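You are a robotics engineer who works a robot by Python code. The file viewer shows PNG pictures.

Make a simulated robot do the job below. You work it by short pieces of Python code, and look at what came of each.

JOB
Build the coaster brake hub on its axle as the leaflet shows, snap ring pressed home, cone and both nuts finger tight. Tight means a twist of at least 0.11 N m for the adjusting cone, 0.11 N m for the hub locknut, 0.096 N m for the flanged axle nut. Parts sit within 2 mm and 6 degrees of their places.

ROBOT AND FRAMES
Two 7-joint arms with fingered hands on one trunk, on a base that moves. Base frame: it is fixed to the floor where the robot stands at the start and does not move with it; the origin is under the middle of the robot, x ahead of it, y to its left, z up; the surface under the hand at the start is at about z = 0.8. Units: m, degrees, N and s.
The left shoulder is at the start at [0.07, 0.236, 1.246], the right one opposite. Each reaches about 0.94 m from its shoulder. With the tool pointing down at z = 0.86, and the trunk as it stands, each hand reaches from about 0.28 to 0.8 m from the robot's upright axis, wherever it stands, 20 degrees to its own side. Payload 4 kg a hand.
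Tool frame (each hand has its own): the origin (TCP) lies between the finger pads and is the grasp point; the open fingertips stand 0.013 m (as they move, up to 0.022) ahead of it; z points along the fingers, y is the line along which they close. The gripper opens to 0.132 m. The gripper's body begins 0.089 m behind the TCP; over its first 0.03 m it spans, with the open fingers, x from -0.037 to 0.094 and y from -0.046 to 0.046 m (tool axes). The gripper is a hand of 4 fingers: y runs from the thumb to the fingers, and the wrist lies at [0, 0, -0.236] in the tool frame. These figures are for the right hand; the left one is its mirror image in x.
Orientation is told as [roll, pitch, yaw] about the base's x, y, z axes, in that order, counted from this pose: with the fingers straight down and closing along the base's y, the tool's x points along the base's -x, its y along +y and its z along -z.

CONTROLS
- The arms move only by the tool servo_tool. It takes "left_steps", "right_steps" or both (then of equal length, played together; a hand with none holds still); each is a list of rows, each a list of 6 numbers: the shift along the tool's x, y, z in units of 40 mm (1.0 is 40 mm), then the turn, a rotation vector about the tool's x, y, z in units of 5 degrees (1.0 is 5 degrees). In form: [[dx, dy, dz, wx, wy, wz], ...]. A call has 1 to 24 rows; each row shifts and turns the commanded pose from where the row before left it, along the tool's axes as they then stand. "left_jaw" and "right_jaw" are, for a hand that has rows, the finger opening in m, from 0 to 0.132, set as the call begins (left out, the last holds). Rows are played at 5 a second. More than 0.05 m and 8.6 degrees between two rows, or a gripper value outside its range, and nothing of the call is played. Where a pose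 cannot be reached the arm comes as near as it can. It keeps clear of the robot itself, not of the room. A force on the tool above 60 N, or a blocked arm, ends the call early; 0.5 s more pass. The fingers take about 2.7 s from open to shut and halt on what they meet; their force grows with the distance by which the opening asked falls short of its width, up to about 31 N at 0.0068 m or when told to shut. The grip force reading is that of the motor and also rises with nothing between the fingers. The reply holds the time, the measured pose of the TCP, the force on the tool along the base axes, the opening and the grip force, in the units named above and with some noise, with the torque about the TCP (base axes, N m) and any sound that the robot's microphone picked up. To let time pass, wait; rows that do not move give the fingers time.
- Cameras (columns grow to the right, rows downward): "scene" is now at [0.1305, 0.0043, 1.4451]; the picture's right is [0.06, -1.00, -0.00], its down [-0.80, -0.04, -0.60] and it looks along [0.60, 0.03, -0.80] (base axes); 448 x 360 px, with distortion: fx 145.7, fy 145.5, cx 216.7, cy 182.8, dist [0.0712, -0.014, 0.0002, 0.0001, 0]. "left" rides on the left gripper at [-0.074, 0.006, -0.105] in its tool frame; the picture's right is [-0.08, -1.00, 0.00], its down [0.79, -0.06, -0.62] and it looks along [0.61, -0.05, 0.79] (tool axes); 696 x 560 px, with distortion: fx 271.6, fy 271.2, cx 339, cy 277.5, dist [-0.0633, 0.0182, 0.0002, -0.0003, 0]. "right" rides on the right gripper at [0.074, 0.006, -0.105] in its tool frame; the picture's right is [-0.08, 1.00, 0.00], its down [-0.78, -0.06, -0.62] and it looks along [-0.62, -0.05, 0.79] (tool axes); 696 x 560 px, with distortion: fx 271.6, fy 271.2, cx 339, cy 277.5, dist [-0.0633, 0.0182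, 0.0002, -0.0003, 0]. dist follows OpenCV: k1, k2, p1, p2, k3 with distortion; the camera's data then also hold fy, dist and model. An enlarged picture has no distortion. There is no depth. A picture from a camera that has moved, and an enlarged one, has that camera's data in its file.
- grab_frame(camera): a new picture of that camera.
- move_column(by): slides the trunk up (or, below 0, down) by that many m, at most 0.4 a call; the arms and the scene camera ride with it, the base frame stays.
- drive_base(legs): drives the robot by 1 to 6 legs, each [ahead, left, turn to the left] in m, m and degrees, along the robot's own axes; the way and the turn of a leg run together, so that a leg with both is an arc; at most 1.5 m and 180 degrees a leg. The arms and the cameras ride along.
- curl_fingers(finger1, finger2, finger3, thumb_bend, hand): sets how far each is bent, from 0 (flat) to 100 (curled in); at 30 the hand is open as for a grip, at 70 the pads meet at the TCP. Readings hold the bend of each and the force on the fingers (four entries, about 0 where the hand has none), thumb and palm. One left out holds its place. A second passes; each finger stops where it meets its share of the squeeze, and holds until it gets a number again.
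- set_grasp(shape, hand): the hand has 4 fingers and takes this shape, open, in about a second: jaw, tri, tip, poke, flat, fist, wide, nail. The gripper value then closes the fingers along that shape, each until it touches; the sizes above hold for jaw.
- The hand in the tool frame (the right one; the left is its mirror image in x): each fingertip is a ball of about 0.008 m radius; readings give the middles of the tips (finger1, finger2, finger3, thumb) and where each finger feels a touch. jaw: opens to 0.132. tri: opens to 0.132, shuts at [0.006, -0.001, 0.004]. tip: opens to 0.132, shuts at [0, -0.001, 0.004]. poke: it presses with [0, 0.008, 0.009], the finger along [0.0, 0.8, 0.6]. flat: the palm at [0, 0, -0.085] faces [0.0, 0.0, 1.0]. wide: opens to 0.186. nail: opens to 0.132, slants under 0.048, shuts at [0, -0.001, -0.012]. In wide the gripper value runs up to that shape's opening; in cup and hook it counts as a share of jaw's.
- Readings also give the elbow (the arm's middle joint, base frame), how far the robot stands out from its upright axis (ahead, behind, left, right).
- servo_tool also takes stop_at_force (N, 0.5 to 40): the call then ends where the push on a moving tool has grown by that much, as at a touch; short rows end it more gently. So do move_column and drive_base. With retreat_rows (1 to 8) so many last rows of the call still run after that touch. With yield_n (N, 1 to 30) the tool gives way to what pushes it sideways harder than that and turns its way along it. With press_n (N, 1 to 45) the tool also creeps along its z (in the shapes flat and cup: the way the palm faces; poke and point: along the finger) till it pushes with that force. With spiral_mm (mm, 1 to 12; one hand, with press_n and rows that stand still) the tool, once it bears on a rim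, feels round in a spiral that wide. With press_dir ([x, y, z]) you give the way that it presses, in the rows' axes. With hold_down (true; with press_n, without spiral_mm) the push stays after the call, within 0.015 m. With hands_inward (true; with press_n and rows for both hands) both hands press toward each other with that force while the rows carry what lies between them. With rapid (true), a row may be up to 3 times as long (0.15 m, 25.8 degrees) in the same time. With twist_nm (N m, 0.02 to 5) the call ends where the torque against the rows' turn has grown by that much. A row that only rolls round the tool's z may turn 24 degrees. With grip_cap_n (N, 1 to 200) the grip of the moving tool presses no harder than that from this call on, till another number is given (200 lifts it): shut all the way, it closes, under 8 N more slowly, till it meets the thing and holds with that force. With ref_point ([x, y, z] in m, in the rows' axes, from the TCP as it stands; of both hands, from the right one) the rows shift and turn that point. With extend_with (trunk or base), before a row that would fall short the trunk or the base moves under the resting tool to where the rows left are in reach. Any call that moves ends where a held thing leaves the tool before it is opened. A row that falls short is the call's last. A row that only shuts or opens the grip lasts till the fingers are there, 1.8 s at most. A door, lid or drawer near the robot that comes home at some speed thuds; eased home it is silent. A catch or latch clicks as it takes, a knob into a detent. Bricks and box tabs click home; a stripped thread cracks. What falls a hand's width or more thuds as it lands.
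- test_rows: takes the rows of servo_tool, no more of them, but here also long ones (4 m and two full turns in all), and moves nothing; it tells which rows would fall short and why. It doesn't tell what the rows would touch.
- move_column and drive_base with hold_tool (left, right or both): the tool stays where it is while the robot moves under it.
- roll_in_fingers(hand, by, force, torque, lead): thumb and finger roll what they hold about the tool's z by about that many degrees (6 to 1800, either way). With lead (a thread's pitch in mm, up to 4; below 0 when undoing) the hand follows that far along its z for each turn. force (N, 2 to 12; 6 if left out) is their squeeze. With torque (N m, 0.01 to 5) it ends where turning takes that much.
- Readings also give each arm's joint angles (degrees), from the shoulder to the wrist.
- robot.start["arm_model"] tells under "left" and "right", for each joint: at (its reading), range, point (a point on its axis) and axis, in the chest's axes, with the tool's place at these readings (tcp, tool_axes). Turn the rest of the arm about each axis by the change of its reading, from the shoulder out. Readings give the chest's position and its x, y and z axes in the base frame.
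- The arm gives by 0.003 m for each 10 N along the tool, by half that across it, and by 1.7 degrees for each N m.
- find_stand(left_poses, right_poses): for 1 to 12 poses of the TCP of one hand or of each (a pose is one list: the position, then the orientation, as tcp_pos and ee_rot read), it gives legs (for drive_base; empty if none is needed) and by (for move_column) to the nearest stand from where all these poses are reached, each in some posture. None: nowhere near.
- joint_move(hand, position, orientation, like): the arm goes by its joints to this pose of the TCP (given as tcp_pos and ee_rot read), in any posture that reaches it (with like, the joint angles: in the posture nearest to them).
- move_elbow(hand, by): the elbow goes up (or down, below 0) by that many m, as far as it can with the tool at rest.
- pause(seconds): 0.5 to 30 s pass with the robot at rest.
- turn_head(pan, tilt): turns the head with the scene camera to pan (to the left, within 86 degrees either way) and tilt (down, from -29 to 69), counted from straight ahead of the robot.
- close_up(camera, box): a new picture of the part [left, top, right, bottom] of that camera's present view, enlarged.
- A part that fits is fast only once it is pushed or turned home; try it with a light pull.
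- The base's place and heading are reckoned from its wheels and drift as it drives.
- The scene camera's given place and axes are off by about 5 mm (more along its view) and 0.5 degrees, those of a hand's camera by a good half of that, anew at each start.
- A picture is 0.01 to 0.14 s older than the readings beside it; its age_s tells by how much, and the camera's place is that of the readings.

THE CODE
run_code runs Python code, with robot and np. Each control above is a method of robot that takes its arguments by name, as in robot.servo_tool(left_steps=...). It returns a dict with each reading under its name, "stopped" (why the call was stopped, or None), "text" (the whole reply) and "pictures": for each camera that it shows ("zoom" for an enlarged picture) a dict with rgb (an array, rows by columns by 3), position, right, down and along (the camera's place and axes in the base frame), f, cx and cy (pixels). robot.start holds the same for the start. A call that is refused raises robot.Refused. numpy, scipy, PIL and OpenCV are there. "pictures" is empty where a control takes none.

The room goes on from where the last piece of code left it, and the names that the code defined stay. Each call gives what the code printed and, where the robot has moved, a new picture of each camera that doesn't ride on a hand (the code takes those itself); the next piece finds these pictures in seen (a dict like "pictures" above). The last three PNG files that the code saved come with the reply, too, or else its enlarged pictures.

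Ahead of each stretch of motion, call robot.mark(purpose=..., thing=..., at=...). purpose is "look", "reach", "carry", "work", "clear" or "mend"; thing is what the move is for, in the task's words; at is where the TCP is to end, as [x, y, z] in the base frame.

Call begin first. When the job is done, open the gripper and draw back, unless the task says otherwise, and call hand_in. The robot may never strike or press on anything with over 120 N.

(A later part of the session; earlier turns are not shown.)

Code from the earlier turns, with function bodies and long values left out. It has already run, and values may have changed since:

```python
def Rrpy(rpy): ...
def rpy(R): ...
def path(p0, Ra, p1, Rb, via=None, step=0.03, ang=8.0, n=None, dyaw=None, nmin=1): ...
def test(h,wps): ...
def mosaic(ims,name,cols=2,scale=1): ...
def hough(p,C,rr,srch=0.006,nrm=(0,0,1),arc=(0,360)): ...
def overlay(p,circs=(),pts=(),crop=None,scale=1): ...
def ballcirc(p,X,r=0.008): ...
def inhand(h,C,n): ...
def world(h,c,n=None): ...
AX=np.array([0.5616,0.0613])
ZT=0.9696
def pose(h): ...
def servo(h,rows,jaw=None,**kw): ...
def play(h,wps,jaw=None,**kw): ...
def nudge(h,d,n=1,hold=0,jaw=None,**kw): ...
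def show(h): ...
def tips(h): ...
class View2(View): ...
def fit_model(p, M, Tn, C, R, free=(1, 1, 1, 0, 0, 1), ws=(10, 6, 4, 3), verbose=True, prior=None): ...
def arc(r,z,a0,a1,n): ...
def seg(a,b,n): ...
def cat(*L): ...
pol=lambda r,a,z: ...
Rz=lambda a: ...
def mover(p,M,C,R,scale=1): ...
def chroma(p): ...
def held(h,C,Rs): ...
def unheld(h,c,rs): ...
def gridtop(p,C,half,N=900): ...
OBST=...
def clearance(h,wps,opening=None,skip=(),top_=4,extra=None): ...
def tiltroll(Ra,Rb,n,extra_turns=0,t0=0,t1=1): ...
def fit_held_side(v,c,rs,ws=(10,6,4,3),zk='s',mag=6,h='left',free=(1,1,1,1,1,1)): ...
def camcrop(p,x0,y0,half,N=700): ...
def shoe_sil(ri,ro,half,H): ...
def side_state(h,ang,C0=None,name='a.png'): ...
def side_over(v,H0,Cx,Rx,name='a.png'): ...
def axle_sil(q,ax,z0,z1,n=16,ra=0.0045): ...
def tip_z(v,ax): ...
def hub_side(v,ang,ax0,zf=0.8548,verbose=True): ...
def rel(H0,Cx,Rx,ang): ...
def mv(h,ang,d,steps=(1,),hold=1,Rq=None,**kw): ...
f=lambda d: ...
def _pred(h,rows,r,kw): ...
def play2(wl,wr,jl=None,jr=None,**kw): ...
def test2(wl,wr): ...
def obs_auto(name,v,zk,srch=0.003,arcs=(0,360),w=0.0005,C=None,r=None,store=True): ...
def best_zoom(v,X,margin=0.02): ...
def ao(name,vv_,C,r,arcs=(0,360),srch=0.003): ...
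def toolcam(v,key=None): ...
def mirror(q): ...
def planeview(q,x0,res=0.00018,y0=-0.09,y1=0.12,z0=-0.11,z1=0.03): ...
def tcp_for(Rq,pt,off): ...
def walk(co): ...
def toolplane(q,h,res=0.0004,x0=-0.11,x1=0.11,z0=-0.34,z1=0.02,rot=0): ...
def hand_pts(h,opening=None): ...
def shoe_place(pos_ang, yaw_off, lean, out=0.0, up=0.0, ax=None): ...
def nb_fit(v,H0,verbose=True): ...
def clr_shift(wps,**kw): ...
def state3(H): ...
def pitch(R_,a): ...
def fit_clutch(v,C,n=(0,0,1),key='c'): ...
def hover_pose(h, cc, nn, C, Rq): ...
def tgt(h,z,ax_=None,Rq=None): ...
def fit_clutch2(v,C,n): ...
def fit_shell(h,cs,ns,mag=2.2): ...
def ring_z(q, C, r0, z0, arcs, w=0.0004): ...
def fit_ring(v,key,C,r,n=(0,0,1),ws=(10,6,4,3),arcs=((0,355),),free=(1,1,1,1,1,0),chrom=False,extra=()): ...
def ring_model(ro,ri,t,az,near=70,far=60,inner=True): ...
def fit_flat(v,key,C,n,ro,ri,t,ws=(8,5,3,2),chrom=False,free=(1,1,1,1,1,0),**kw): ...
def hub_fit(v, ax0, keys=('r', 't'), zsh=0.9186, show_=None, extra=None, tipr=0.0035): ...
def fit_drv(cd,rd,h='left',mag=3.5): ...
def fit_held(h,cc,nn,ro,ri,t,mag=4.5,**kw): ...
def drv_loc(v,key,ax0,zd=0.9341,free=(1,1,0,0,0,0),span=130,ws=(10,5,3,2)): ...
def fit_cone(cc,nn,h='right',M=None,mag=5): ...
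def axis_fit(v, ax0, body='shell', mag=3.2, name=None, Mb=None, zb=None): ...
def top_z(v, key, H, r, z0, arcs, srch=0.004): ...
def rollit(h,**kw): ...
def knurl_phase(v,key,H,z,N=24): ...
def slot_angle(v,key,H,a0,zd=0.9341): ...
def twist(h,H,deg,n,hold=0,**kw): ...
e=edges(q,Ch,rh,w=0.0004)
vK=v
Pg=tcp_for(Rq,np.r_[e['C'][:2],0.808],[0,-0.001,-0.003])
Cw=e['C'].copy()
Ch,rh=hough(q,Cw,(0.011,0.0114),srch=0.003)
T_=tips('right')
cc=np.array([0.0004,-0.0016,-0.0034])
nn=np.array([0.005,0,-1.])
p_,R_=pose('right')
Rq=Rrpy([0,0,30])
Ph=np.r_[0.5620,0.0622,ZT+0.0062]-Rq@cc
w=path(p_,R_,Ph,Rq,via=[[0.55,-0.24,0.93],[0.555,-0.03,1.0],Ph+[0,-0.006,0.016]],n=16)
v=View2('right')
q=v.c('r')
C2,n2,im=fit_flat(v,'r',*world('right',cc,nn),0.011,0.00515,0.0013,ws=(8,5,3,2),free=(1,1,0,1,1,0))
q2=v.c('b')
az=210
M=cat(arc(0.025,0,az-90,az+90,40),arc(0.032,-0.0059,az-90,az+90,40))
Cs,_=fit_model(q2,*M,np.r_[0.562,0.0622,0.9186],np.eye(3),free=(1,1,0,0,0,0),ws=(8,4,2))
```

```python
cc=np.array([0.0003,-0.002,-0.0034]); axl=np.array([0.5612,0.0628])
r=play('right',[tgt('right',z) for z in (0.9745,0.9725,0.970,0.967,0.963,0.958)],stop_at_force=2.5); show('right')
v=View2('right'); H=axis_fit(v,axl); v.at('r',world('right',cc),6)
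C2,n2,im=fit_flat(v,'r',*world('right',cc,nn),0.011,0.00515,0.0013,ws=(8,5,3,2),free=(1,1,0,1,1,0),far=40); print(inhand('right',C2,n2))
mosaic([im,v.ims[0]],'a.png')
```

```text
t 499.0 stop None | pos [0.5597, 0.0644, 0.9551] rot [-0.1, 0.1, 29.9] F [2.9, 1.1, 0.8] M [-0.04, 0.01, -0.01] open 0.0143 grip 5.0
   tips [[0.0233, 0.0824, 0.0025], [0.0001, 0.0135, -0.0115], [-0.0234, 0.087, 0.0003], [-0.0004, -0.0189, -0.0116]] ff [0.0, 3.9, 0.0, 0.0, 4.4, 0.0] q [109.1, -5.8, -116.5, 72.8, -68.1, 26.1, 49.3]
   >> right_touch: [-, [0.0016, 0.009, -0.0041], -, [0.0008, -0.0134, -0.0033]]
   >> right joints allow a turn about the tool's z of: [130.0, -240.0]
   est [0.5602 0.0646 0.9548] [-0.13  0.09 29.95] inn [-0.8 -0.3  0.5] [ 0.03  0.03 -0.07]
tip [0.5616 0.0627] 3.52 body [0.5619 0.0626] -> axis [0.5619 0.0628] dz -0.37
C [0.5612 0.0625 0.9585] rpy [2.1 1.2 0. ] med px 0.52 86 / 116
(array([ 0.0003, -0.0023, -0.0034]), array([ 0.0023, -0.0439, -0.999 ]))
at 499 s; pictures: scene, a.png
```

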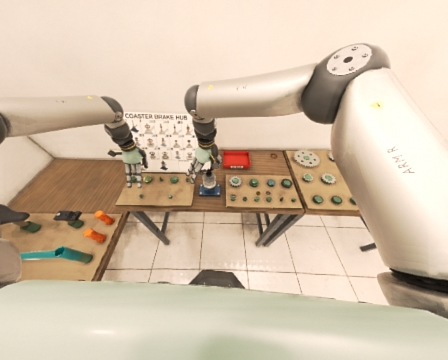

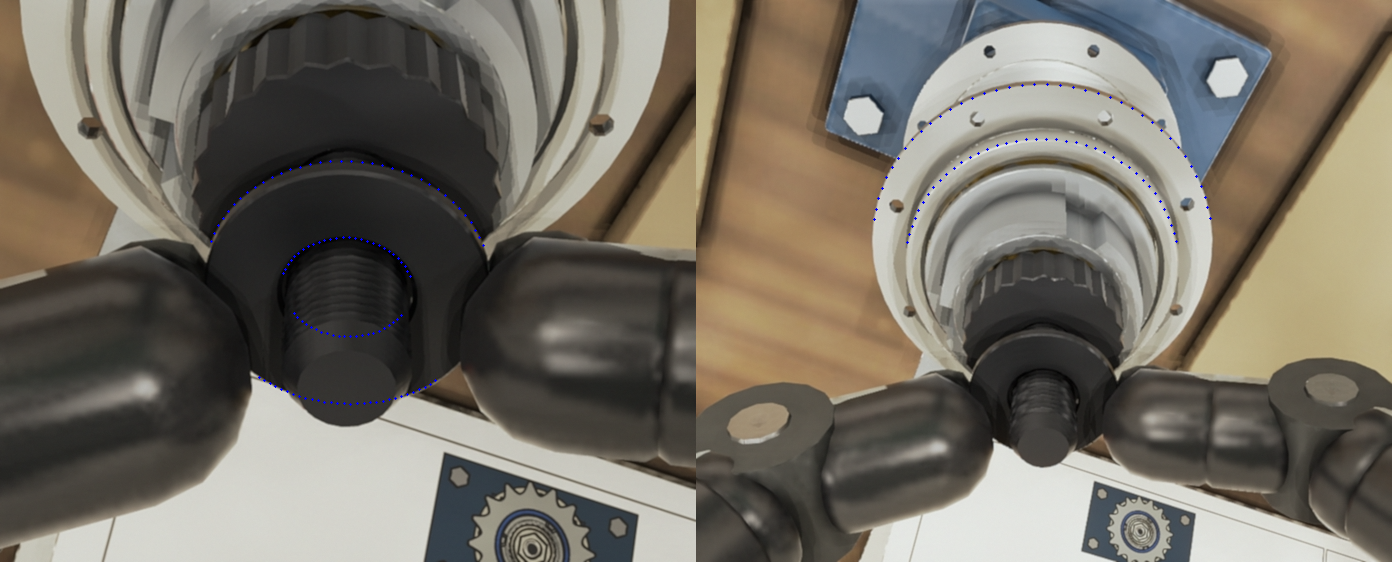

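```python
axl=np.array([0.5620,0.0630]); cc=np.array([0.0003,-0.0022,-0.0034])
r=play('right',[tgt('right',z+H[2]) for z in (0.956,0.951,0.9478,0.9464,0.9464)],stop_at_force=5); show('right')
robot.mark(purpose='clear',thing='black washer',at=[0.55,-0.1,0.99])
r=servo('right',[np.zeros(6)]*2,0.028); show('right')
v=View2('right'); H=axis_fit(v,axl); v.at('c',np.r_[AX,0.945],6); az=210
z1=top_z(v,'c',H,0.011,0.9453,[(az-140,az+140)],srch=0.003)
mosaic([overlay(v.c('c'),[(H+[0,0,z1],0.011)])],'a.png',cols=1,scale=1.5)
q=vK.c('n'); mosaic([gridtop(q,np.array([0.554,-0.187,0.8138]),0.016,N=600),gridtop(q,np.array([0.5595,-0.2377,0.8187]),0.016,N=600)],'b.png')
```

```text
t 500.2 stop None | pos [0.5613, 0.0645, 0.9432] rot [-0.1, 0.0, 29.9] F [-0.3, -1.1, 1.6] M [0.0, 0.01, 0.01] open 0.0136 grip 5.2
   tips [[0.0233, 0.0824, 0.0025], [0.0001, 0.0135, -0.0115], [-0.0234, 0.087, 0.0003], [-0.0004, -0.0189, -0.0116]] ff [0.1, 4.1, 0.0, 0.0, 4.4, 0.0] q [107.7, -6.2, -117.1, 72.0, -67.4, 25.2, 49.1]
   >> right_touch: [-, [0.0015, 0.0091, -0.0029], -, [0.0005, -0.0135, -0.0032]]
   >> right joints allow a turn about the tool's z of: [130.0, -240.0]
   est [0.5612 0.0649 0.9428] [-0.12  0.07 29.95] inn [ 0.1 -0.5  0.6] [ 0.07 -0.07 -0.07]
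t 502.9 stop None | pos [0.5606, 0.0632, 0.9423] rot [-0.1, 0.0, 29.9] F [0.0, -0.3, -0.1] M [0.0, 0.01, -0.01] open 0.0272 grip 0.0
   tips [[0.0227, 0.1027, -0.012], [0.0005, 0.0225, -0.0098], [-0.0228, 0.1021, -0.0123], [-0.0001, -0.0237, -0.0119]] ff [0.0, 0.0, 0.0, 0.0, 0.1, 0.0] q [107.7, -5.9, -117.1, 72.3, -67.4, 25.1, 49.1]
   >> right joints allow a turn about the tool's z of: [130.0, -240.0]
   est [0.5611 0.0646 0.9427] [-0.11  0.05 29.93] inn [-0.6 -1.7 -0.5] [ 0.05 -0.05 -0.05]
tip [0.5614 0.0635] 3.52 body [0.5615 0.0634] -> axis [0.5615 0.0635] dz -0.16
z candidates [(0.9461, 4.26), (0.9468, 3.85), (0.94355, 2.35)]
at 503 s; pictures: scene, a.png, b.png
```

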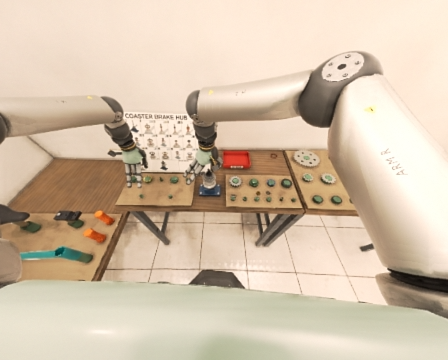

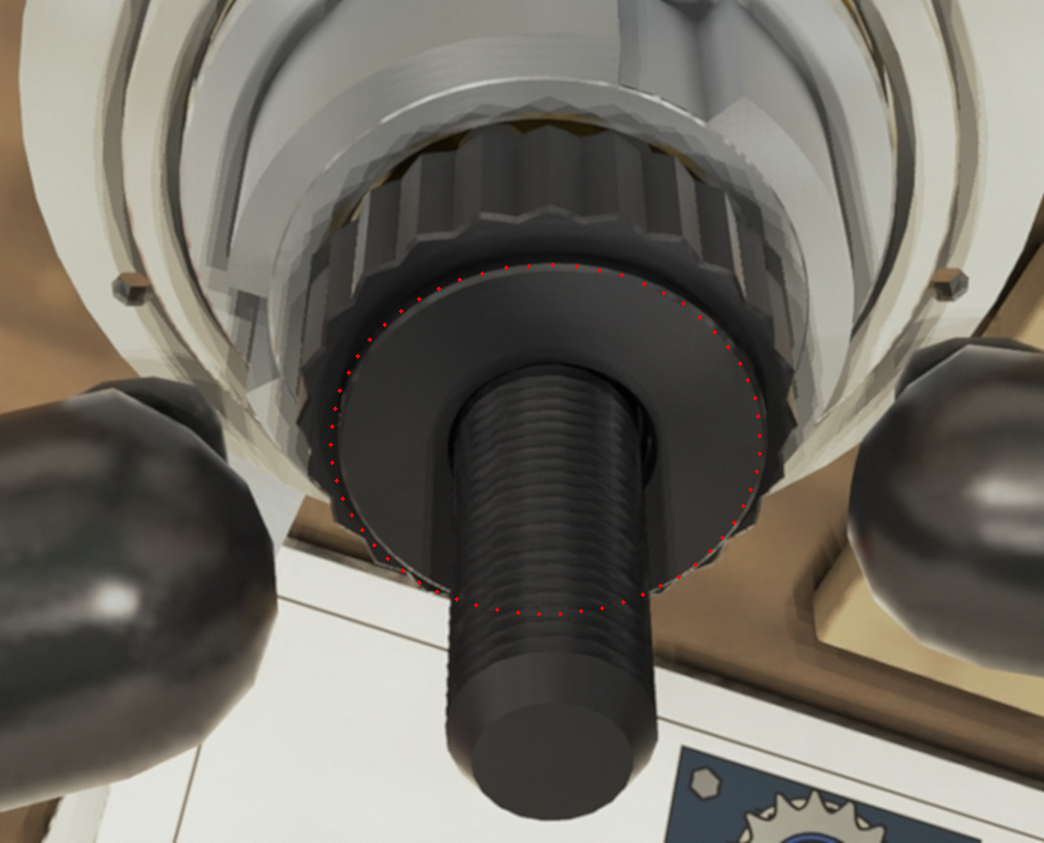

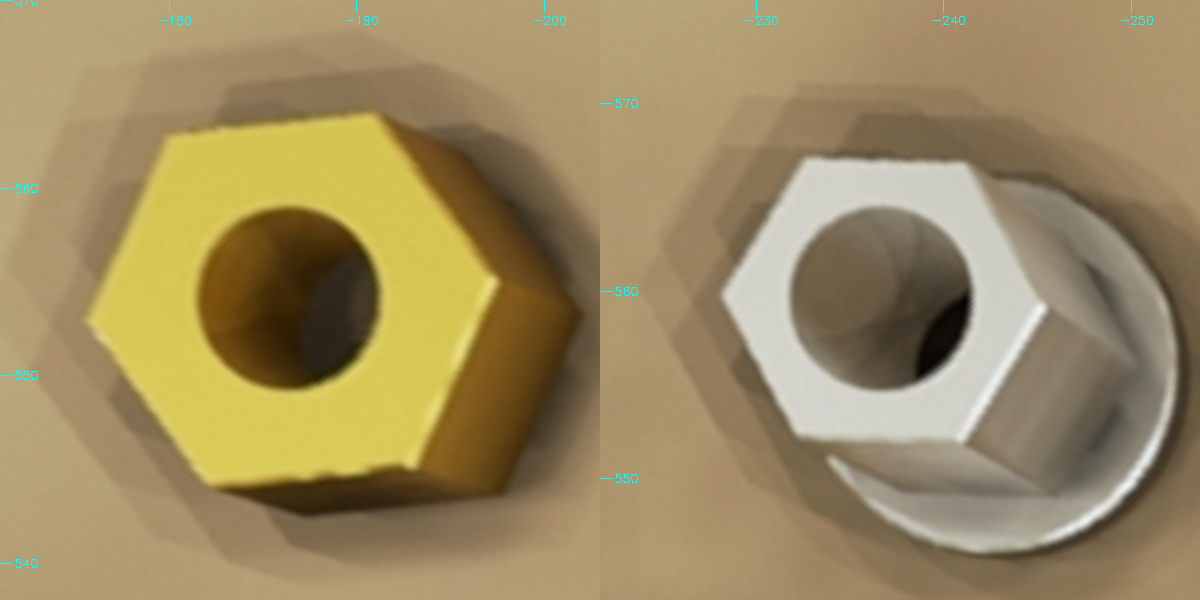

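```python
OBST['hubcone']=('c',AX,0.013,0.93,0.9456)
LN=np.array([0.5539,-0.1872]); Rq=Rrpy([0,0,32]); Pg=tcp_for(Rq,np.r_[LN,0.808],[0,-0.001,-0.003])
robot.mark(purpose='reach',thing='hub locknut',at=[float(x) for x in Pg])
p_,R_=pose('right')
w=[(p_+[0,0,0.010],R_)]+path(p_+[0,0,0.010],R_,Pg+[0,0,0.014],Rq,via=[[0.55,0.056,0.992],[0.542,-0.04,0.985],[0.553,-0.175,0.89],Pg+[0,0,0.04]],n=16); clearance('right',w,top_=4); clearance('right',[(Pg,Rq)],top_=7)
r=play('right',w+[w[-1]]); show('right')
def hex_model(af,hole,t=0):
    rc=af/np.sqrt(3); L=[arc(hole,0,0,355,48)]
    for k in range(6):
        a,b=pol(rc,30+60*k,0),pol(rc,90+60*k,0); a=np.array(a);b=np.array(b); L.append(seg(a*0.9+b*0.1,a*0.1+b*0.9,10))
    return cat(*L)
LN_M=hex_model(0.019,0.0049)
v=View2('right'); v.at('n',np.r_[LN,0.812],5); q=v.c('n')
Ch,rh=hough(q,np.r_[LN,0.8138],(0.0047,0.0051),srch=0.004)
Cn,Rn=fit_model(q,*LN_M,Ch,Rz(6),free=(1,1,1,0,0,1),ws=(6,4,3)); print(inhand('right',Cn,Rn[:,2]))
mosaic([mover(q,LN_M[0],Cn,Rn),v.full],'a.png')
```

```text
clear: [('axle', np.float64(6.3), 0, 'ttip'), ('sret', np.float64(9.0), 16, 'ftip'), ('stBpin', np.float64(9.7), 16, 'idle'), ('awash', np.float64(10.5), 16, 'idletip')]
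clear: [('matR', np.float64(-1.2), 0, 'ftip'), ('fnut', np.float64(2.5), 0, 'thumb'), ('lnut', np.float64(2.6), 0, 'ttip'), ('stBpin', np.float64(5.7), 0, 'idle'), ('stB', np.float64(5.7), 0, 'idle'), ('sret', np.float64(6.3), 0, 'finger'), ('table', np.float64(6.8), 0, 'ftip')]
t 506.9 stop None | pos [0.553, -0.189, 0.8184] rot [-0.2, 0.1, 31.7] F [-0.2, 1.2, -1.1] M [0.02, -0.01, -0.04] open 0.0272 grip 0.0
   tips [[0.0227, 0.1027, -0.012], [0.0005, 0.0225, -0.0098], [-0.0227, 0.1005, -0.0112], [-0.0001, -0.0237, -0.0119]] ff [0.1, 0.0, 0.0, 0.0, 0.0, 0.1] q [98.7, 27.8, -125.4, 91.5, -58.6, 6.6, 31.7]
   >> right joints allow a turn about the tool's z of: [150.0, -210.0]
   est [ 0.5531 -0.1889  0.8185] [-0.15  0.08 31.77] inn [-0.4 -2.6 -0.6] [-0.22 -0.02 -0.3 ]
C [ 0.5541 -0.188   0.8151] rpy [0.  0.  6.1] med px 0.5 108 / 108
(array([-0.0011, -0.0007,  0.0034]), array([ 0.0021, -0.0025, -1.    ]))
at 507 s; pictures: scene, a.png
```

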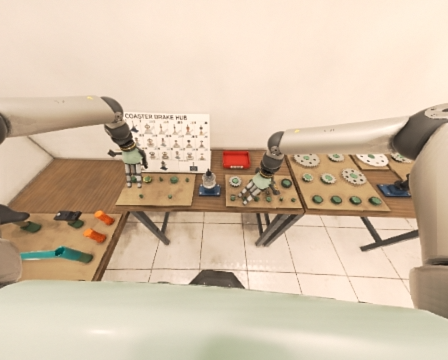

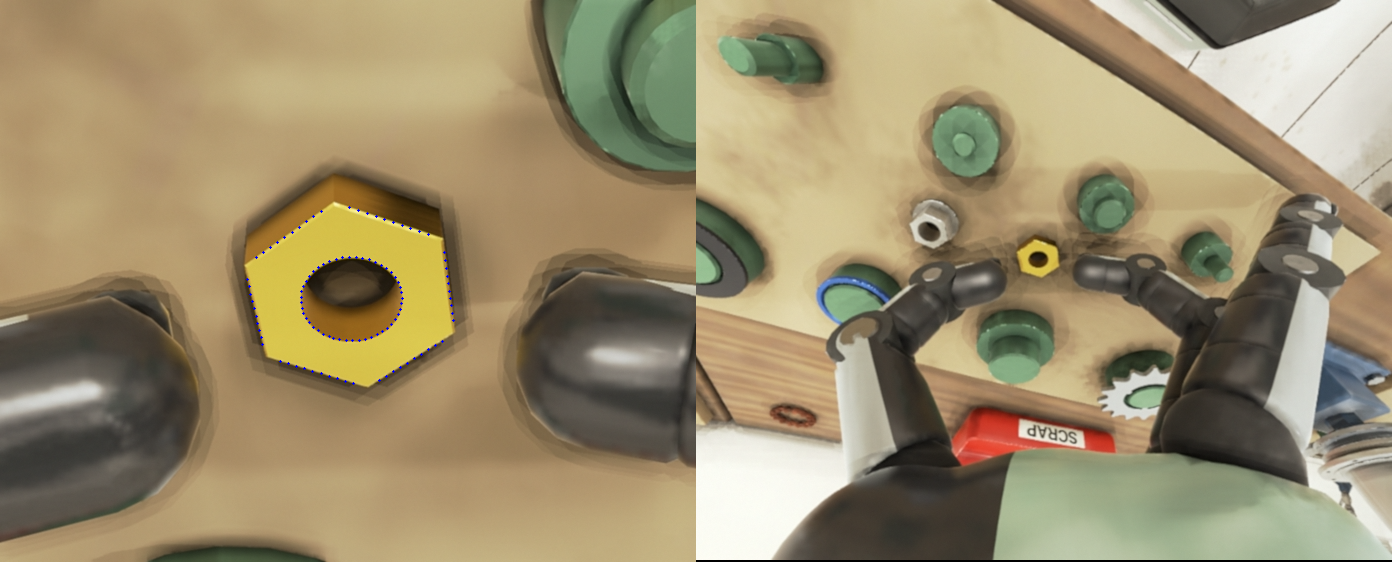

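```python
Rq=Rrpy([0,0,35]); Cn2=Cn+Rz(32)[:,0]*0.0003; Pg=tcp_for(Rq,np.r_[Cn2[:2],0.808],[0,-0.0009,-0.003])
r=play('right',[(Pg+[0,0,0.008],Rq),(Pg+[0,0,0.003],Rq)]); 
r=nudge('right',[0,0,-0.001],1,hold=3,press_n=2.5); show('right')
r=servo('right',[np.zeros(6)]*4,0.0,grip_cap_n=5,press_n=2.5); show('right')
robot.mark(purpose='carry',thing='hub locknut',at=[0.5616,0.0628,0.95])
p_,R_=pose('right')
r=play('right',[(p_+[0,0,z],R_) for z in (0.004,0.011,0.019,0.028,0.038)]); show('right')
cn,rn=np.array([0,-0.001,-0.009]),R_.T@Rz(5)
def fit_part(h,M,cn,rn,mag=5,ws=(14,8,4,3),free=(1,1,1,1,1,1),chrom=False):
    v=View2(h); C,Rr=unheld(h,cn,rn); v.at('n',C-[0,0,0.003],mag); q=v.c('n')
    C,Rr=fit_model(chroma(q) if chrom else q,*M,C,Rr,free=free,ws=ws); cn,rn=held(h,C,Rr); print('in hand',cn*1000,rn[:,2])
    return v,cn,rn,mover(q,M[0],C,Rr)
v,cn,rn,im=fit_part('right',LN_M,cn,rn); mosaic([im,v.full],'a.png')
```

```text
t 509.0 stop None | pos [0.5538, -0.1869, 0.8053] rot [0.0, 0.0, 35.3] F [0.8, -0.4, 4.3] M [-0.03, -0.04, 0.02] open 0.0277 grip 0.1
   tips [[0.0227, 0.1027, -0.012], [0.0006, 0.021, -0.0107], [-0.0227, 0.1005, -0.0112], [-0.0001, -0.0237, -0.0119]] ff [0.0, 0.8, 0.1, 0.0, 2.6, 0.1] q [97.5, 27.1, -126.2, 90.1, -57.1, 6.5, 27.5]
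   >> right_touch: [-, [0.0005, 0.0172, -0.0035], -, [-0.0002, -0.0231, -0.0032]]
   >> right joints allow a turn about the tool's z of: [150.0, -210.0]
   est [ 0.5539 -0.1869  0.8053] [ 0.01  0.01 35.27] inn [-0.1  0.  -1.9] [-0.01 -0.05  0.19]
t 510.3 stop None | pos [0.5543, -0.1868, 0.8062] rot [0.5, 0.0, 35.4] F [-1.1, 1.5, 5.3] M [0.3, 0.16, 0.0] open 0.0152 grip 5.1
   tips [[0.0234, 0.0993, -0.0087], [-0.0001, 0.013, -0.0121], [-0.0233, 0.0989, -0.0084], [-0.0004, -0.0195, -0.0133]] ff [0.8, 2.5, 3.0, 0.1, 3.2, 0.1] q [97.5, 27.3, -126.1, 90.0, -57.0, 6.9, 27.1]
   >> right_touch: [[0.0227, 0.0995, -0.0024], [0.0006, 0.0066, -0.0088], [-0.0228, 0.0976, -0.002], [0.0, -0.0121, -0.0079]]
   >> right joints allow a turn about the tool's z of: [150.0, -210.0]
   est [ 0.554  -0.1869  0.8062] [ 0.42  0.   35.38] inn [0.4 0.1 0.9] [0.41 0.28 0.13]
t 512.4 stop None | pos [0.5541, -0.1861, 0.8423] rot [0.1, 0.1, 35.3] F [0.0, -0.1, -0.3] M [0.03, -0.04, -0.01] open 0.0128 grip 4.9
   tips [[0.0226, 0.0919, -0.0035], [0.0004, 0.0142, -0.0119], [-0.0218, 0.0823, 0.001], [0.0, -0.0174, -0.0127]] ff [0.0, 4.1, 0.0, 0.0, 4.4, 0.0] q [101.2, 28.5, -124.3, 92.9, -60.5, 8.3, 28.3]
   >> right_touch: [-, [-0.0004, 0.0064, -0.0056], -, [0.0005, -0.0118, -0.0039]]
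   >> right joints allow a turn about the tool's z of: [150.0, -210.0]
   est [ 0.5541 -0.1866  0.8432] [ 0.26  0.05 35.34] inn [ 0.1  0.8 -1.9] [-0.32 -0.1  -0.08]
C [ 0.5543 -0.1872  0.8506] rpy [10.1  2.9  8.1] med px 0.83 93 / 108
in hand [ 0.5351 -0.8511 -7.8511] [ 0.037  -0.1745 -0.984 ]
at 512 s; pictures: scene, a.png
```

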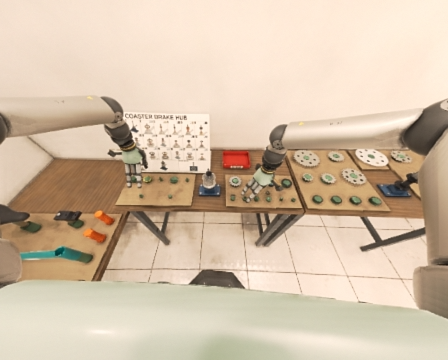

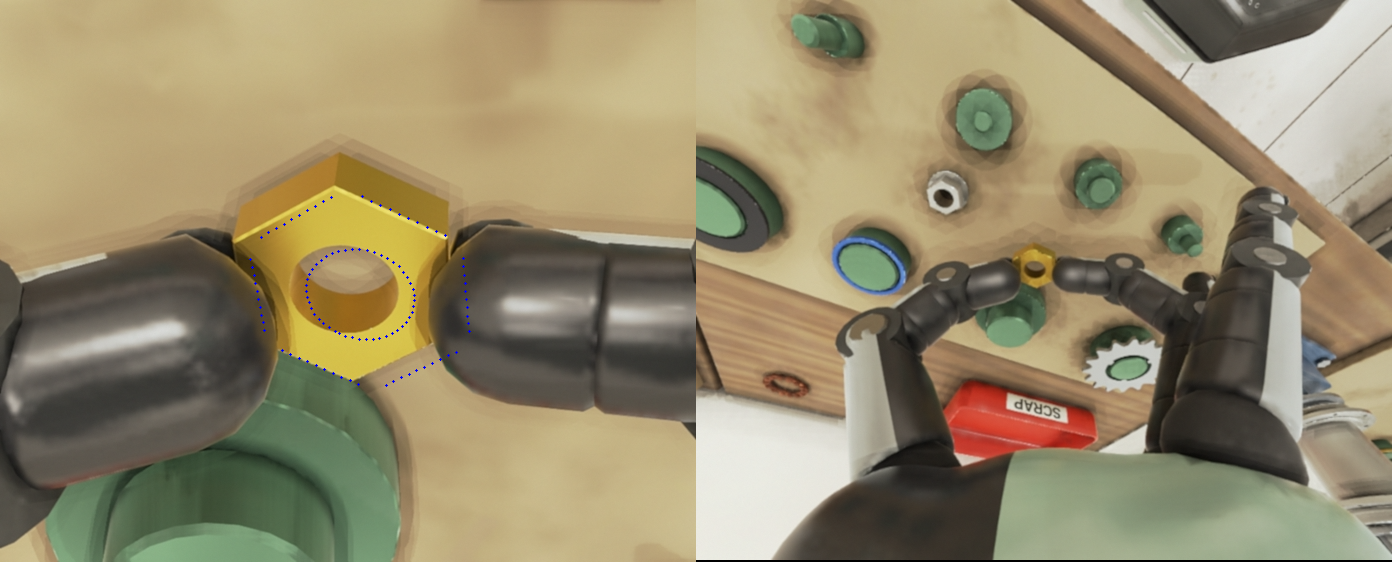

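```python
q=v.c('n'); p_,R_=pose('right')
def hex_vis(af,hole,t,side_k):
    # top edges except the two gripped flats, the hole, and the near bottom edges
    rc=af/np.sqrt(3); L=[arc(hole,0,0,355,48)]
    for k in range(6):
        if k in (0,3): continue
        a,b=np.array(pol(rc,30+60*k+30+0,0)),np.array(pol(rc,90+60*k+30,0))
    L=[arc(hole,0,0,355,48)]
    for a0 in (-60,0,120,180):
        a,b=np.array(pol(rc,a0,0)),np.array(pol(rc,a0+60,0)); s0,s1=(0.25,0.92) if a0 in(-60,120) else (0.08,0.75)
        L.append(seg(a+(b-a)*s0,a+(b-a)*s1,10))
        if a0 in (-60,0): L.append(seg(a+(b-a)*0.1-[0,0,t],a+(b-a)*0.9-[0,0,t],10))
    L.append(seg(pol(rc,0,-0.0005),pol(rc,0,-t+0.0005),6))
    return cat(*L)
LN_V=hex_vis(0.019,0.0049,0.0062,0)   # model x points at the camera-side corner
Rinit=Rz(215)
Ch,rh=hough(q,world('right',np.array([0,-0.0018,-0.0065])),(0.0047,0.0051),srch=0.003)
Cn,Rn=fit_model(q,*LN_V,Ch,Rinit,free=(1,1,1,1,1,1),ws=(10,6,4,3,2)); cn,rn=held('right',Cn,Rn); print(cn*1000,rn)
mosaic([mover(q,LN_V[0],Cn,Rn,1.6)],'a.png',cols=1)
```

```text
C [ 0.5564 -0.1877  0.8475] rpy [  -4.1    2.  -145. ] med px 0.59 114 / 114
[-0.9522 -2.4462 -4.7285] [[ 0.9993  0.0037  0.0361]
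 [ 0.0061 -0.9977 -0.0676]
 [ 0.0357  0.0678 -0.9971]]
at 512 s; pictures: a.png
```

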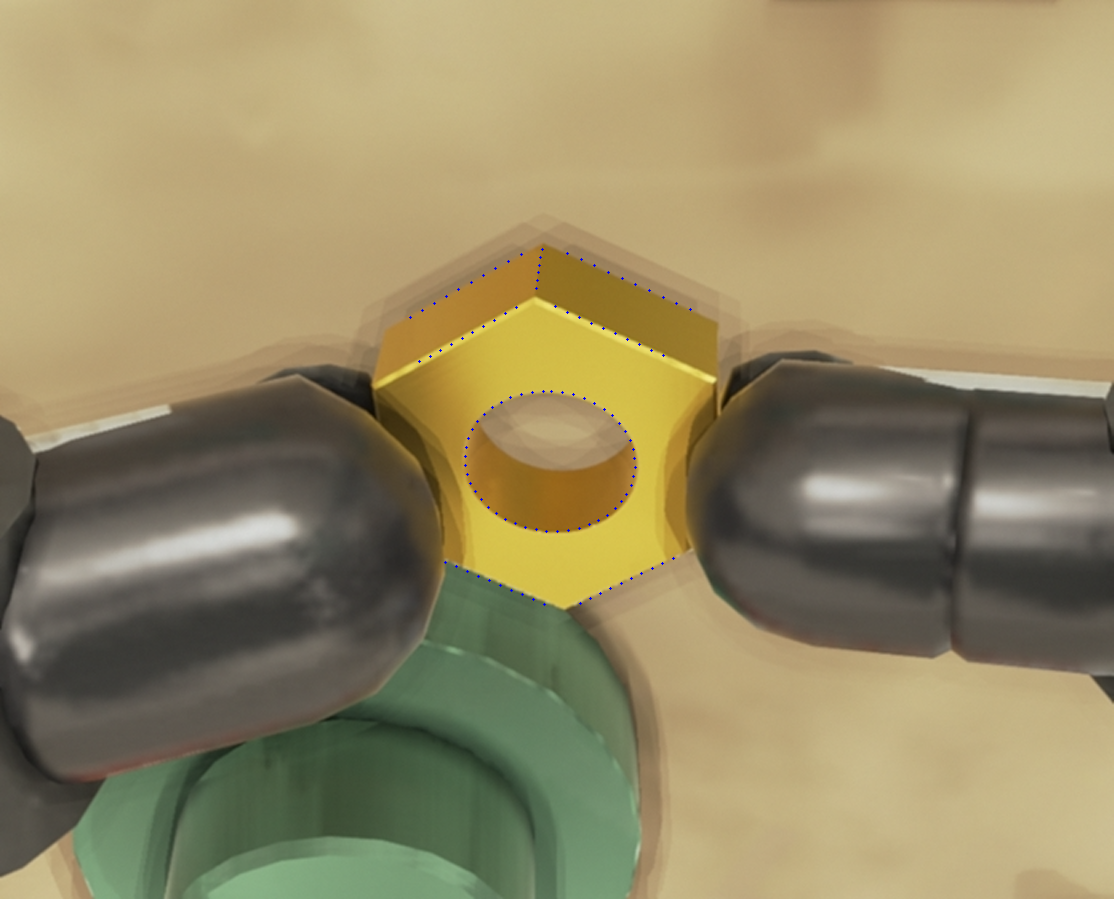

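```python
p_,R_=pose('right')
r=play('right',[(p_+np.array(d),R_) for d in ([0,0.002,0.006],[0,0.006,0.014],[0,0.01,0.02])]); show('right')
v,cn2,rn2,im=fit_part('right',LN_V,cn,rn,ws=(8,5,3,2)); mosaic([im],'a.png',cols=1,scale=1.5)
```

```text
t 513.5 stop None | pos [0.5536, -0.1751, 0.8633] rot [0.0, 0.0, 35.4] F [0.4, -1.2, 0.4] M [-0.02, 0.02, 0.0] open 0.0128 grip 4.8
   tips [[0.0226, 0.0919, -0.0035], [0.0004, 0.0142, -0.0119], [-0.0218, 0.0823, 0.001], [0.0, -0.0174, -0.0127]] ff [0.0, 4.2, 0.1, 0.0, 4.4, 0.1] q [102.9, 28.0, -122.9, 93.9, -62.5, 9.5, 29.6]
   >> right_touch: [-, [-0.0001, 0.0079, -0.0059], -, [-0.0002, -0.0122, -0.0029]]
   >> right joints allow a turn about the tool's z of: [150.0, -210.0]
   est [ 0.5541 -0.1759  0.8629] [ 0.14  0.03 35.35] inn [-0.6  1.1  0.5] [-0.14 -0.16  0.08]
C [ 0.5562 -0.1773  0.8676] rpy [  -3.6    1.9 -145.1] med px 0.6 108 / 114
in hand [-0.9362 -2.4465 -4.7554] [ 0.0353 -0.0594 -0.9976]
at 513 s; pictures: scene, a.png
```

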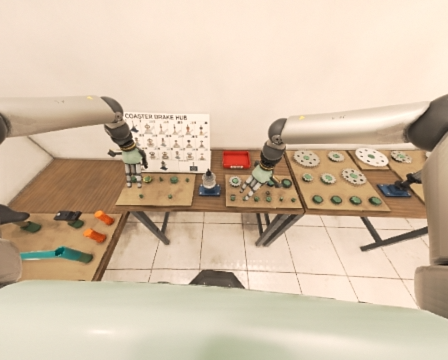

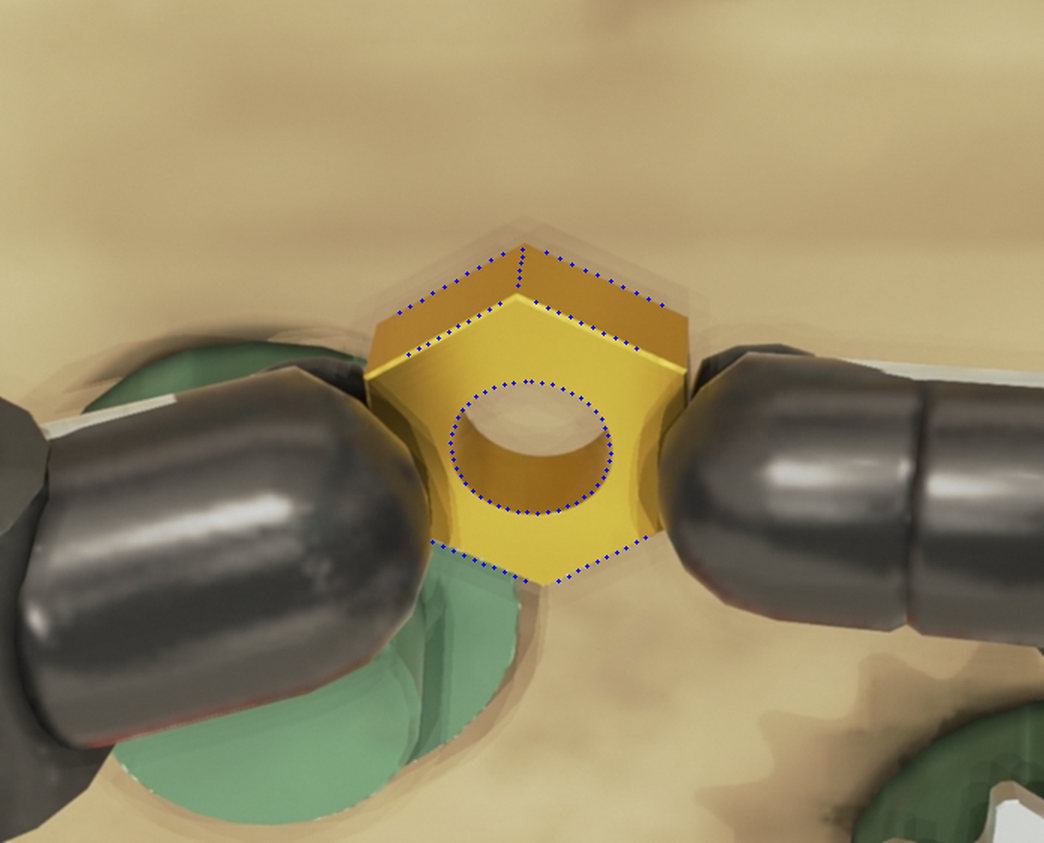

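```python
cn,rn=cn2,rn2; cc,nn=cn,rn[:,2]
p_,R_=pose('right'); Ph,Rh=hover_pose('right',cc,nn,np.r_[0.5616,0.0625,ZT+0.0062+0.008],Rrpy([0,0,35]))
w=path(p_,R_,Ph,Rh,via=[[0.555,-0.13,0.94],[0.558,-0.01,1.005],Ph+[0,-0.006,0.014]],n=14); clearance('right',w,top_=3)
r=play('right',w+[w[-1]]); show('right')
v,cn,rn,im=fit_part('right',LN_V,cn,rn,ws=(8,5,3,2)); cc,nn=cn,rn[:,2]
def shell_loc(v,ax0,span=90,mag=3.2):
    v.at('b',np.r_[ax0[:2],0.93],mag); q2=v.c('b'); az=np.degrees(np.arctan2(*(q2['position'][:2]-ax0[:2])[::-1]))
    M=cat(arc(0.025,0,az-span,az+span,40),arc(0.032,-0.0059,az-span,az+span,40)); Cs,_=fit_model(q2,*M,np.r_[ax0[:2],0.9186],np.eye(3),free=(1,1,0,0,0,0),ws=(10,5,3,2))
    return Cs,mover(q2,M[0],Cs,np.eye(3))
Cs,im2=shell_loc(v,np.array([0.5616,0.0628])); q=dict(v.c('n')); q['rgb']=im
mosaic([overlay(q,[(np.r_[Cs[:2],ZT],0.0035),(np.r_[Cs[:2],0.9455],0.011)]),im2],'a.png'); print(world('right',cc,nn))
```

```text
clear: [('axle', np.float64(15.1), 13, 'ttip'), ('hubcone', np.float64(36.7), 13, 'ftip'), ('stBpin', np.float64(39.7), 0, 'idletip')]
t 517.4 stop None | pos [0.5587, 0.0625, 0.9792] rot [-3.3, 1.5, 34.8] F [1.0, 0.0, 0.1] M [0.0, -0.01, 0.01] open 0.0125 grip 4.9
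   tips [[0.0226, 0.0919, -0.0035], [0.0004, 0.0142, -0.0119], [-0.0218, 0.0823, 0.001], [0.0, -0.0174, -0.0127]] ff [0.1, 4.1, 0.0, 0.0, 4.3, 0.0] q [112.4, -8.7, -117.2, 70.9, -71.5, 29.3, 43.7]
   >> right_touch: [-, [0.0001, 0.0076, -0.0056], -, [0.0006, -0.0118, -0.0036]]
   >> right joints allow a turn about the tool's z of: [130.0, -150.0]
   est [0.5589 0.0628 0.9791] [-3.33  1.66 34.84] inn [-0.8 -1.1  0.3] [ 0.39 -0.37 -0.14]
C [0.5615 0.062  0.9839] rpy [  -0.5    0.3 -145.6] med px 0.58 108 / 114
in hand [-0.8226 -2.4663 -4.9965] [ 0.0323 -0.0659 -0.9973]
C [0.562  0.0621 0.9186] rpy [0. 0. 0.] med px 0.26 80 / 80
(array([0.5615, 0.062 , 0.9839]), array([ 0.0008, -0.0097,  1.    ]))
at 517 s; pictures: scene, a.png
```

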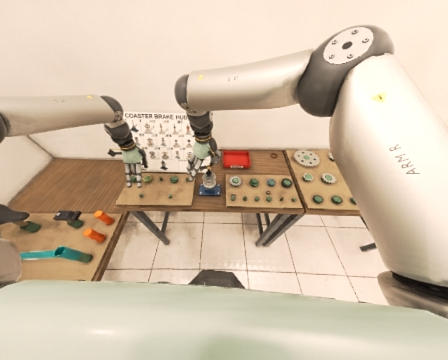

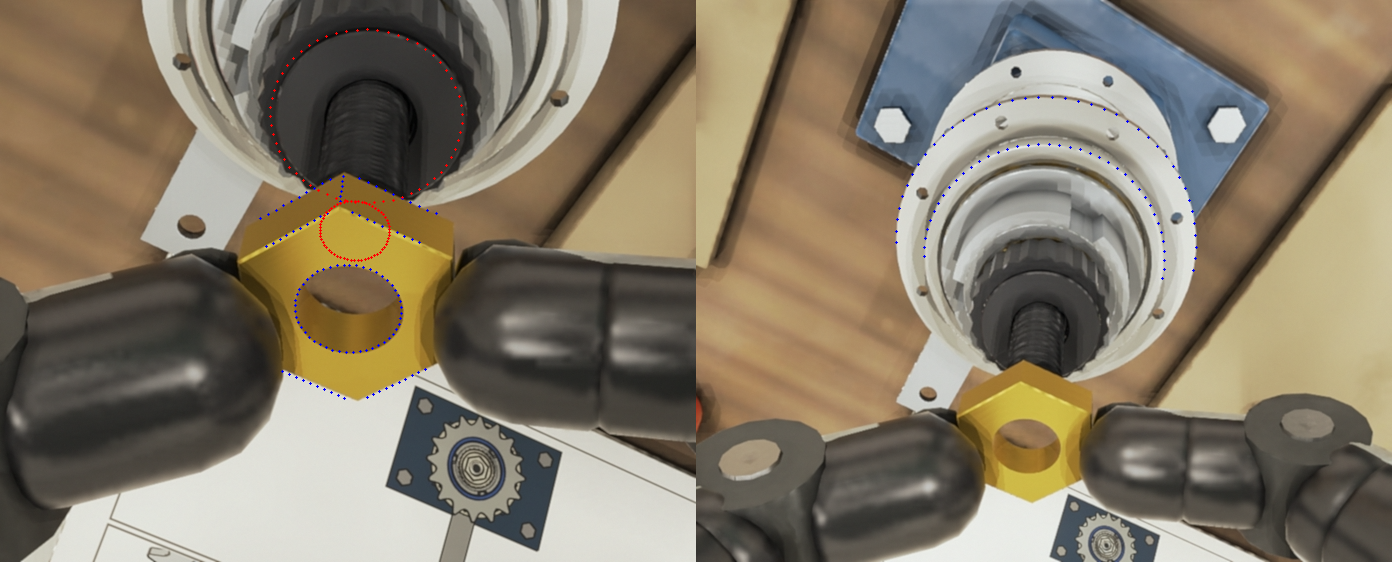

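```python
axl=np.array([0.5621,0.0622])
r=play('right',[tgt('right',z) for z in (0.980,0.977,0.9745,0.972,0.969,0.966,0.963)],stop_at_force=2.8); show('right')
v,cn2,rn2,im=fit_part('right',LN_V,cn,rn,ws=(8,5,3,2)); H=axis_fit(v,axl); mosaic([im,v.ims[1]],'a.png'); print(unheld('right',cn2,rn2)[0])
```

```text
t 519.1 stop None | pos [0.5591, 0.064, 0.9575] rot [-3.5, 1.8, 34.9] F [1.7, 1.2, 1.3] M [-0.03, 0.02, 0.01] open 0.0125 grip 5.3
   tips [[0.0226, 0.0919, -0.0035], [0.0004, 0.0142, -0.0119], [-0.0218, 0.0823, 0.001], [0.0, -0.0174, -0.0127]] ff [0.1, 4.5, 0.1, 0.0, 4.6, 0.1] q [110.3, -9.5, -118.2, 70.0, -70.7, 27.9, 43.8]
   >> right_touch: [-, [0.0004, 0.0074, -0.0059], -, [0.0002, -0.0108, -0.0044]]
   >> right joints allow a turn about the tool's z of: [130.0, -140.0]
   est [0.5598 0.0636 0.9578] [-3.37  1.66 34.87] inn [-1.   0.6 -0.4] [-0.3   0.07  0.06]
C [0.5617 0.0627 0.9633] rpy [  -2.6    2.2 -145.7] med px 0.49 89 / 114
in hand [-0.8894 -2.3845 -4.981 ] [ 0.0684 -0.1042 -0.9922]
tip [0.5606 0.0623] 3.5 body [0.5611 0.0625] -> axis [0.5614 0.0627] dz -1.04
[0.5617 0.0627 0.9633]
at 519 s; pictures: scene, a.png
```

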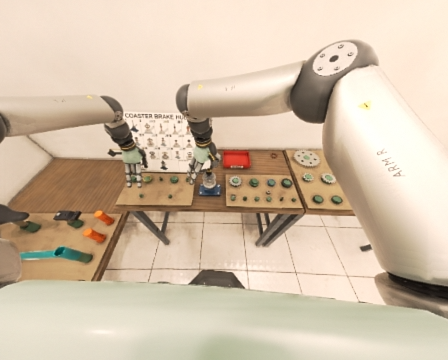

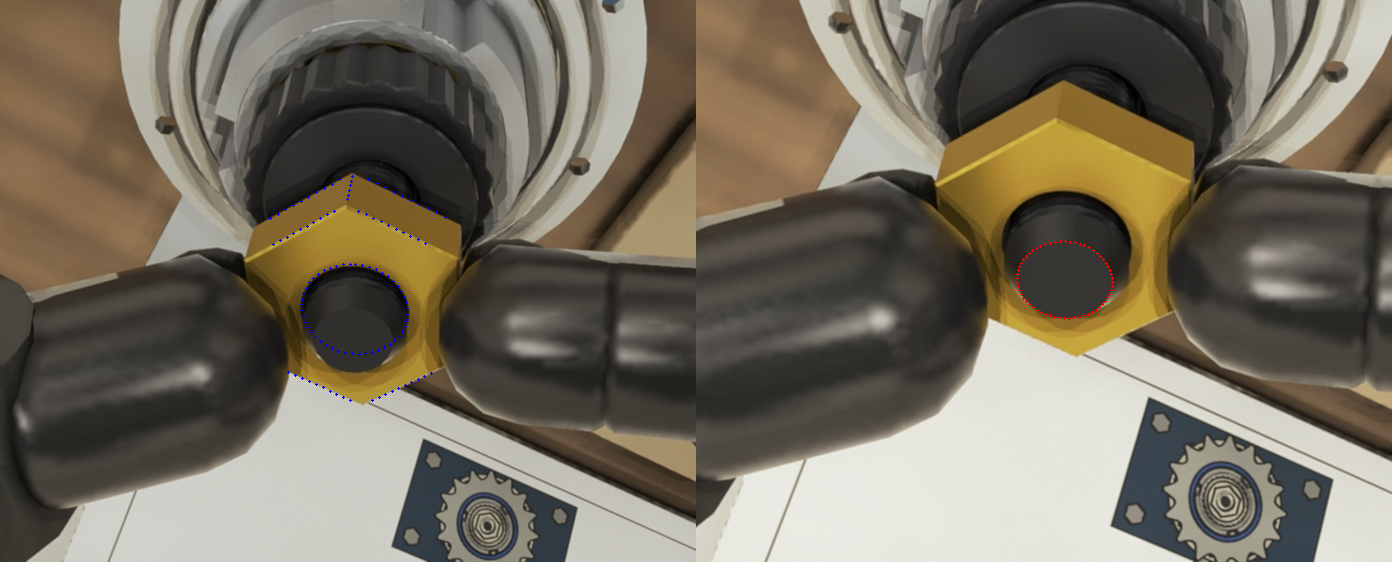

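```python
axl=axl+[0.0005,0.0003]
r=play('right',[tgt('right',z) for z in (0.962,0.960,0.958,0.9565,0.955,0.9535)],stop_at_force=3.2); show('right')
v,cn2,rn2,im=fit_part('right',LN_V,cn,rn,ws=(8,5,3,2)); H=axis_fit(v,axl); mosaic([im,v.ims[1]],'a.png'); print(unheld('right',cn2,rn2)[0])
```

```text
t 521.1 stop stopped in row 6 (right hand): the force on the tool changed by as much as was asked; the commanded pose now lies on the row's line, as far along as the tool got | pos [0.5603, 0.0638, 0.9502] rot [-3.5, 1.8, 34.9] F [-0.3, 0.2, 2.2] M [0.0, -0.02, -0.02] open 0.0125 grip 4.7
   tips [[0.0226, 0.0919, -0.0035], [0.0004, 0.0142, -0.0119], [-0.0218, 0.0823, 0.001], [0.0, -0.0174, -0.0127]] ff [0.0, 5.2, 0.0, 0.1, 4.9, 0.0] q [109.2, -9.8, -118.7, 69.3, -70.1, 27.3, 43.7]
   >> right_touch: [-, [0.0, 0.0085, -0.0062], -, [0.0016, -0.0107, -0.0033]]
   >> right joints allow a turn about the tool's z of: [130.0, -140.0]
   >> stopped in row 6 (right hand): the force on the tool changed by as much as was asked; the commanded pose now lies on the row's line, as far along as the tool got
   est [0.5605 0.0637 0.9502] [-3.48  1.78 34.89] inn [-0.3  0.1  1.8] [-0.15  0.03  0.09]
C [0.5618 0.0625 0.9558] rpy [   1.1    2.2 -145.7] med px 0.44 83 / 114
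in hand [ 0.1123 -2.0529 -5.7661] [ 0.0699 -0.0416 -0.9967]
tip [0.5618 0.0626] 3.54 body [0.5612 0.0621] -> axis [0.5608 0.062 ] dz 1.29
[0.5618 0.0625 0.9558]
at 521 s; pictures: scene, a.png
```

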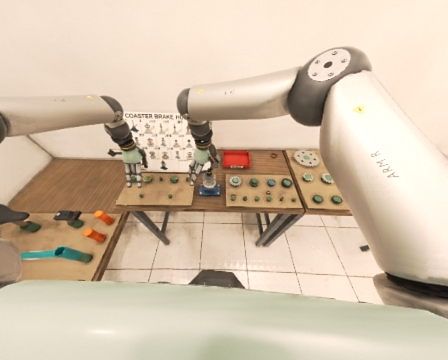

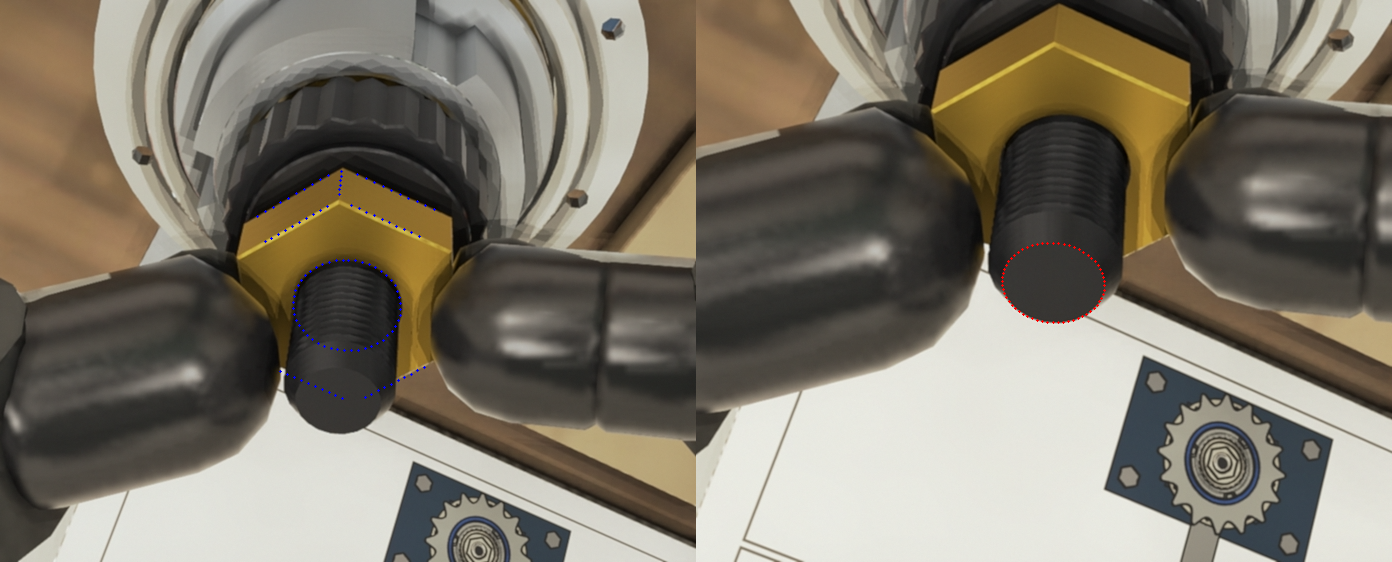

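```python
v=View2('right')
v.at('n',np.r_[0.5618,0.0625,0.950],5)
mosaic([v.c('n')['rgb'],v.full['rgb']],'a.png')
print(pose('right')[0],rpy(pose('right')[1]),cc,axl)
```

```text
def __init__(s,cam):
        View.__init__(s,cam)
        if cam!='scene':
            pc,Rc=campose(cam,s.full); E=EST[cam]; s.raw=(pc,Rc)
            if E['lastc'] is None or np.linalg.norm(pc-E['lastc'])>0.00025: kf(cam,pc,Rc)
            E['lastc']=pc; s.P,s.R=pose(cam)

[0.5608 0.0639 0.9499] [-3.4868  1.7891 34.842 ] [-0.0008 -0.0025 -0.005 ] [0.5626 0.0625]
at 521 s; pictures: a.png
```

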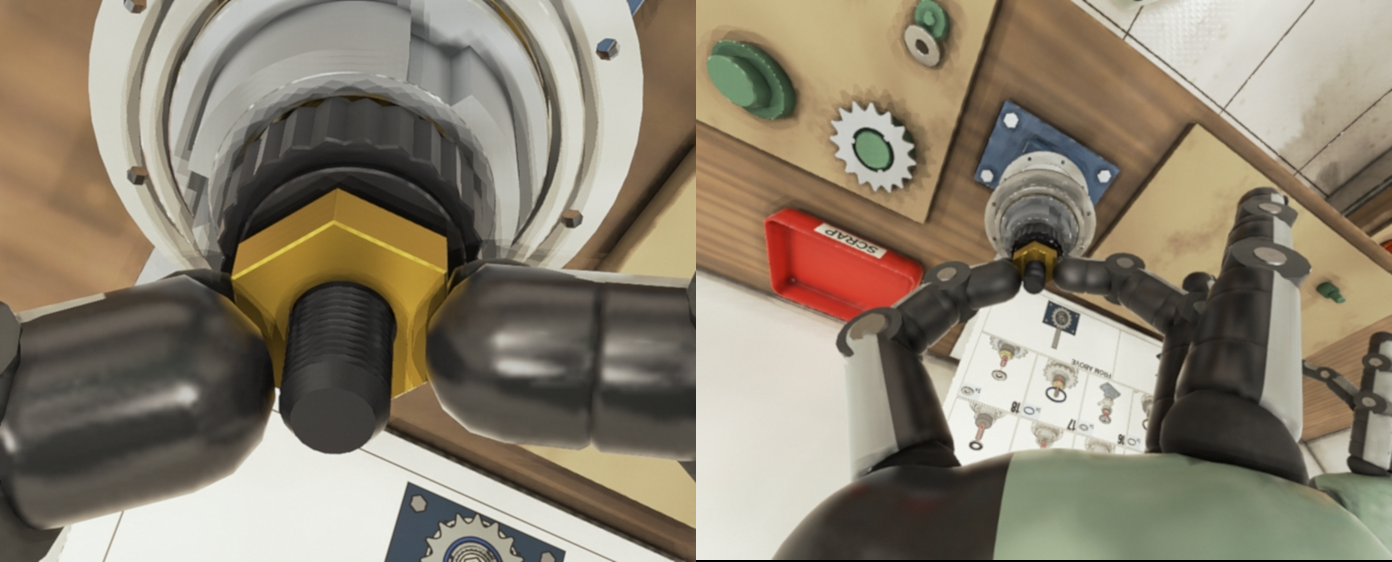

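```python
H=axis_fit(v,[0.5618,0.0625],name='a.png')
p,R=pose('right'); print('axis in tool at nut top',R.T@(np.r_[H[:2],0.9555+H[2]]-p)*1000)
def screw(h,c_,deg,n,lead=0.001,pre=0,hold=0,jaw=None,**kw):
    p_,R_=pose(h); c0=np.r_[c_[:2],0]
    w=[(c0+Rz(-a)@(p_-c0)-[0,0,lead*a/360],Rz(-a)@R_) for a in np.linspace(0,deg,n+1)[1:]]
    r=play(h,[(p_,R_)]*pre+w+[w[-1]]*hold,jaw,**kw); return r
p_,R_=pose('right'); c0=np.r_[H[:2],0]
w=[(c0+Rz(-a)@(p_-c0)-[0,0,0.001*a/360],Rz(-a)@R_) for a in np.linspace(0,120,16)[1:]]
test('right',w)
```

```text
tip [0.5618 0.0626] 3.54 body [0.5612 0.0621] -> axis [0.5608 0.062 ] dz 1.32
axis in tool at nut top [ 1.281  -1.9398 -6.7299]
every row is in reach
right fingertips at the last pose, as now bent (base frame): [[0.652, 0.091, 0.947], [0.576, 0.061, 0.959], [0.646, 0.044, 0.943], [0.545, 0.058, 0.963]]
at 521 s; pictures: scene, a.png
```

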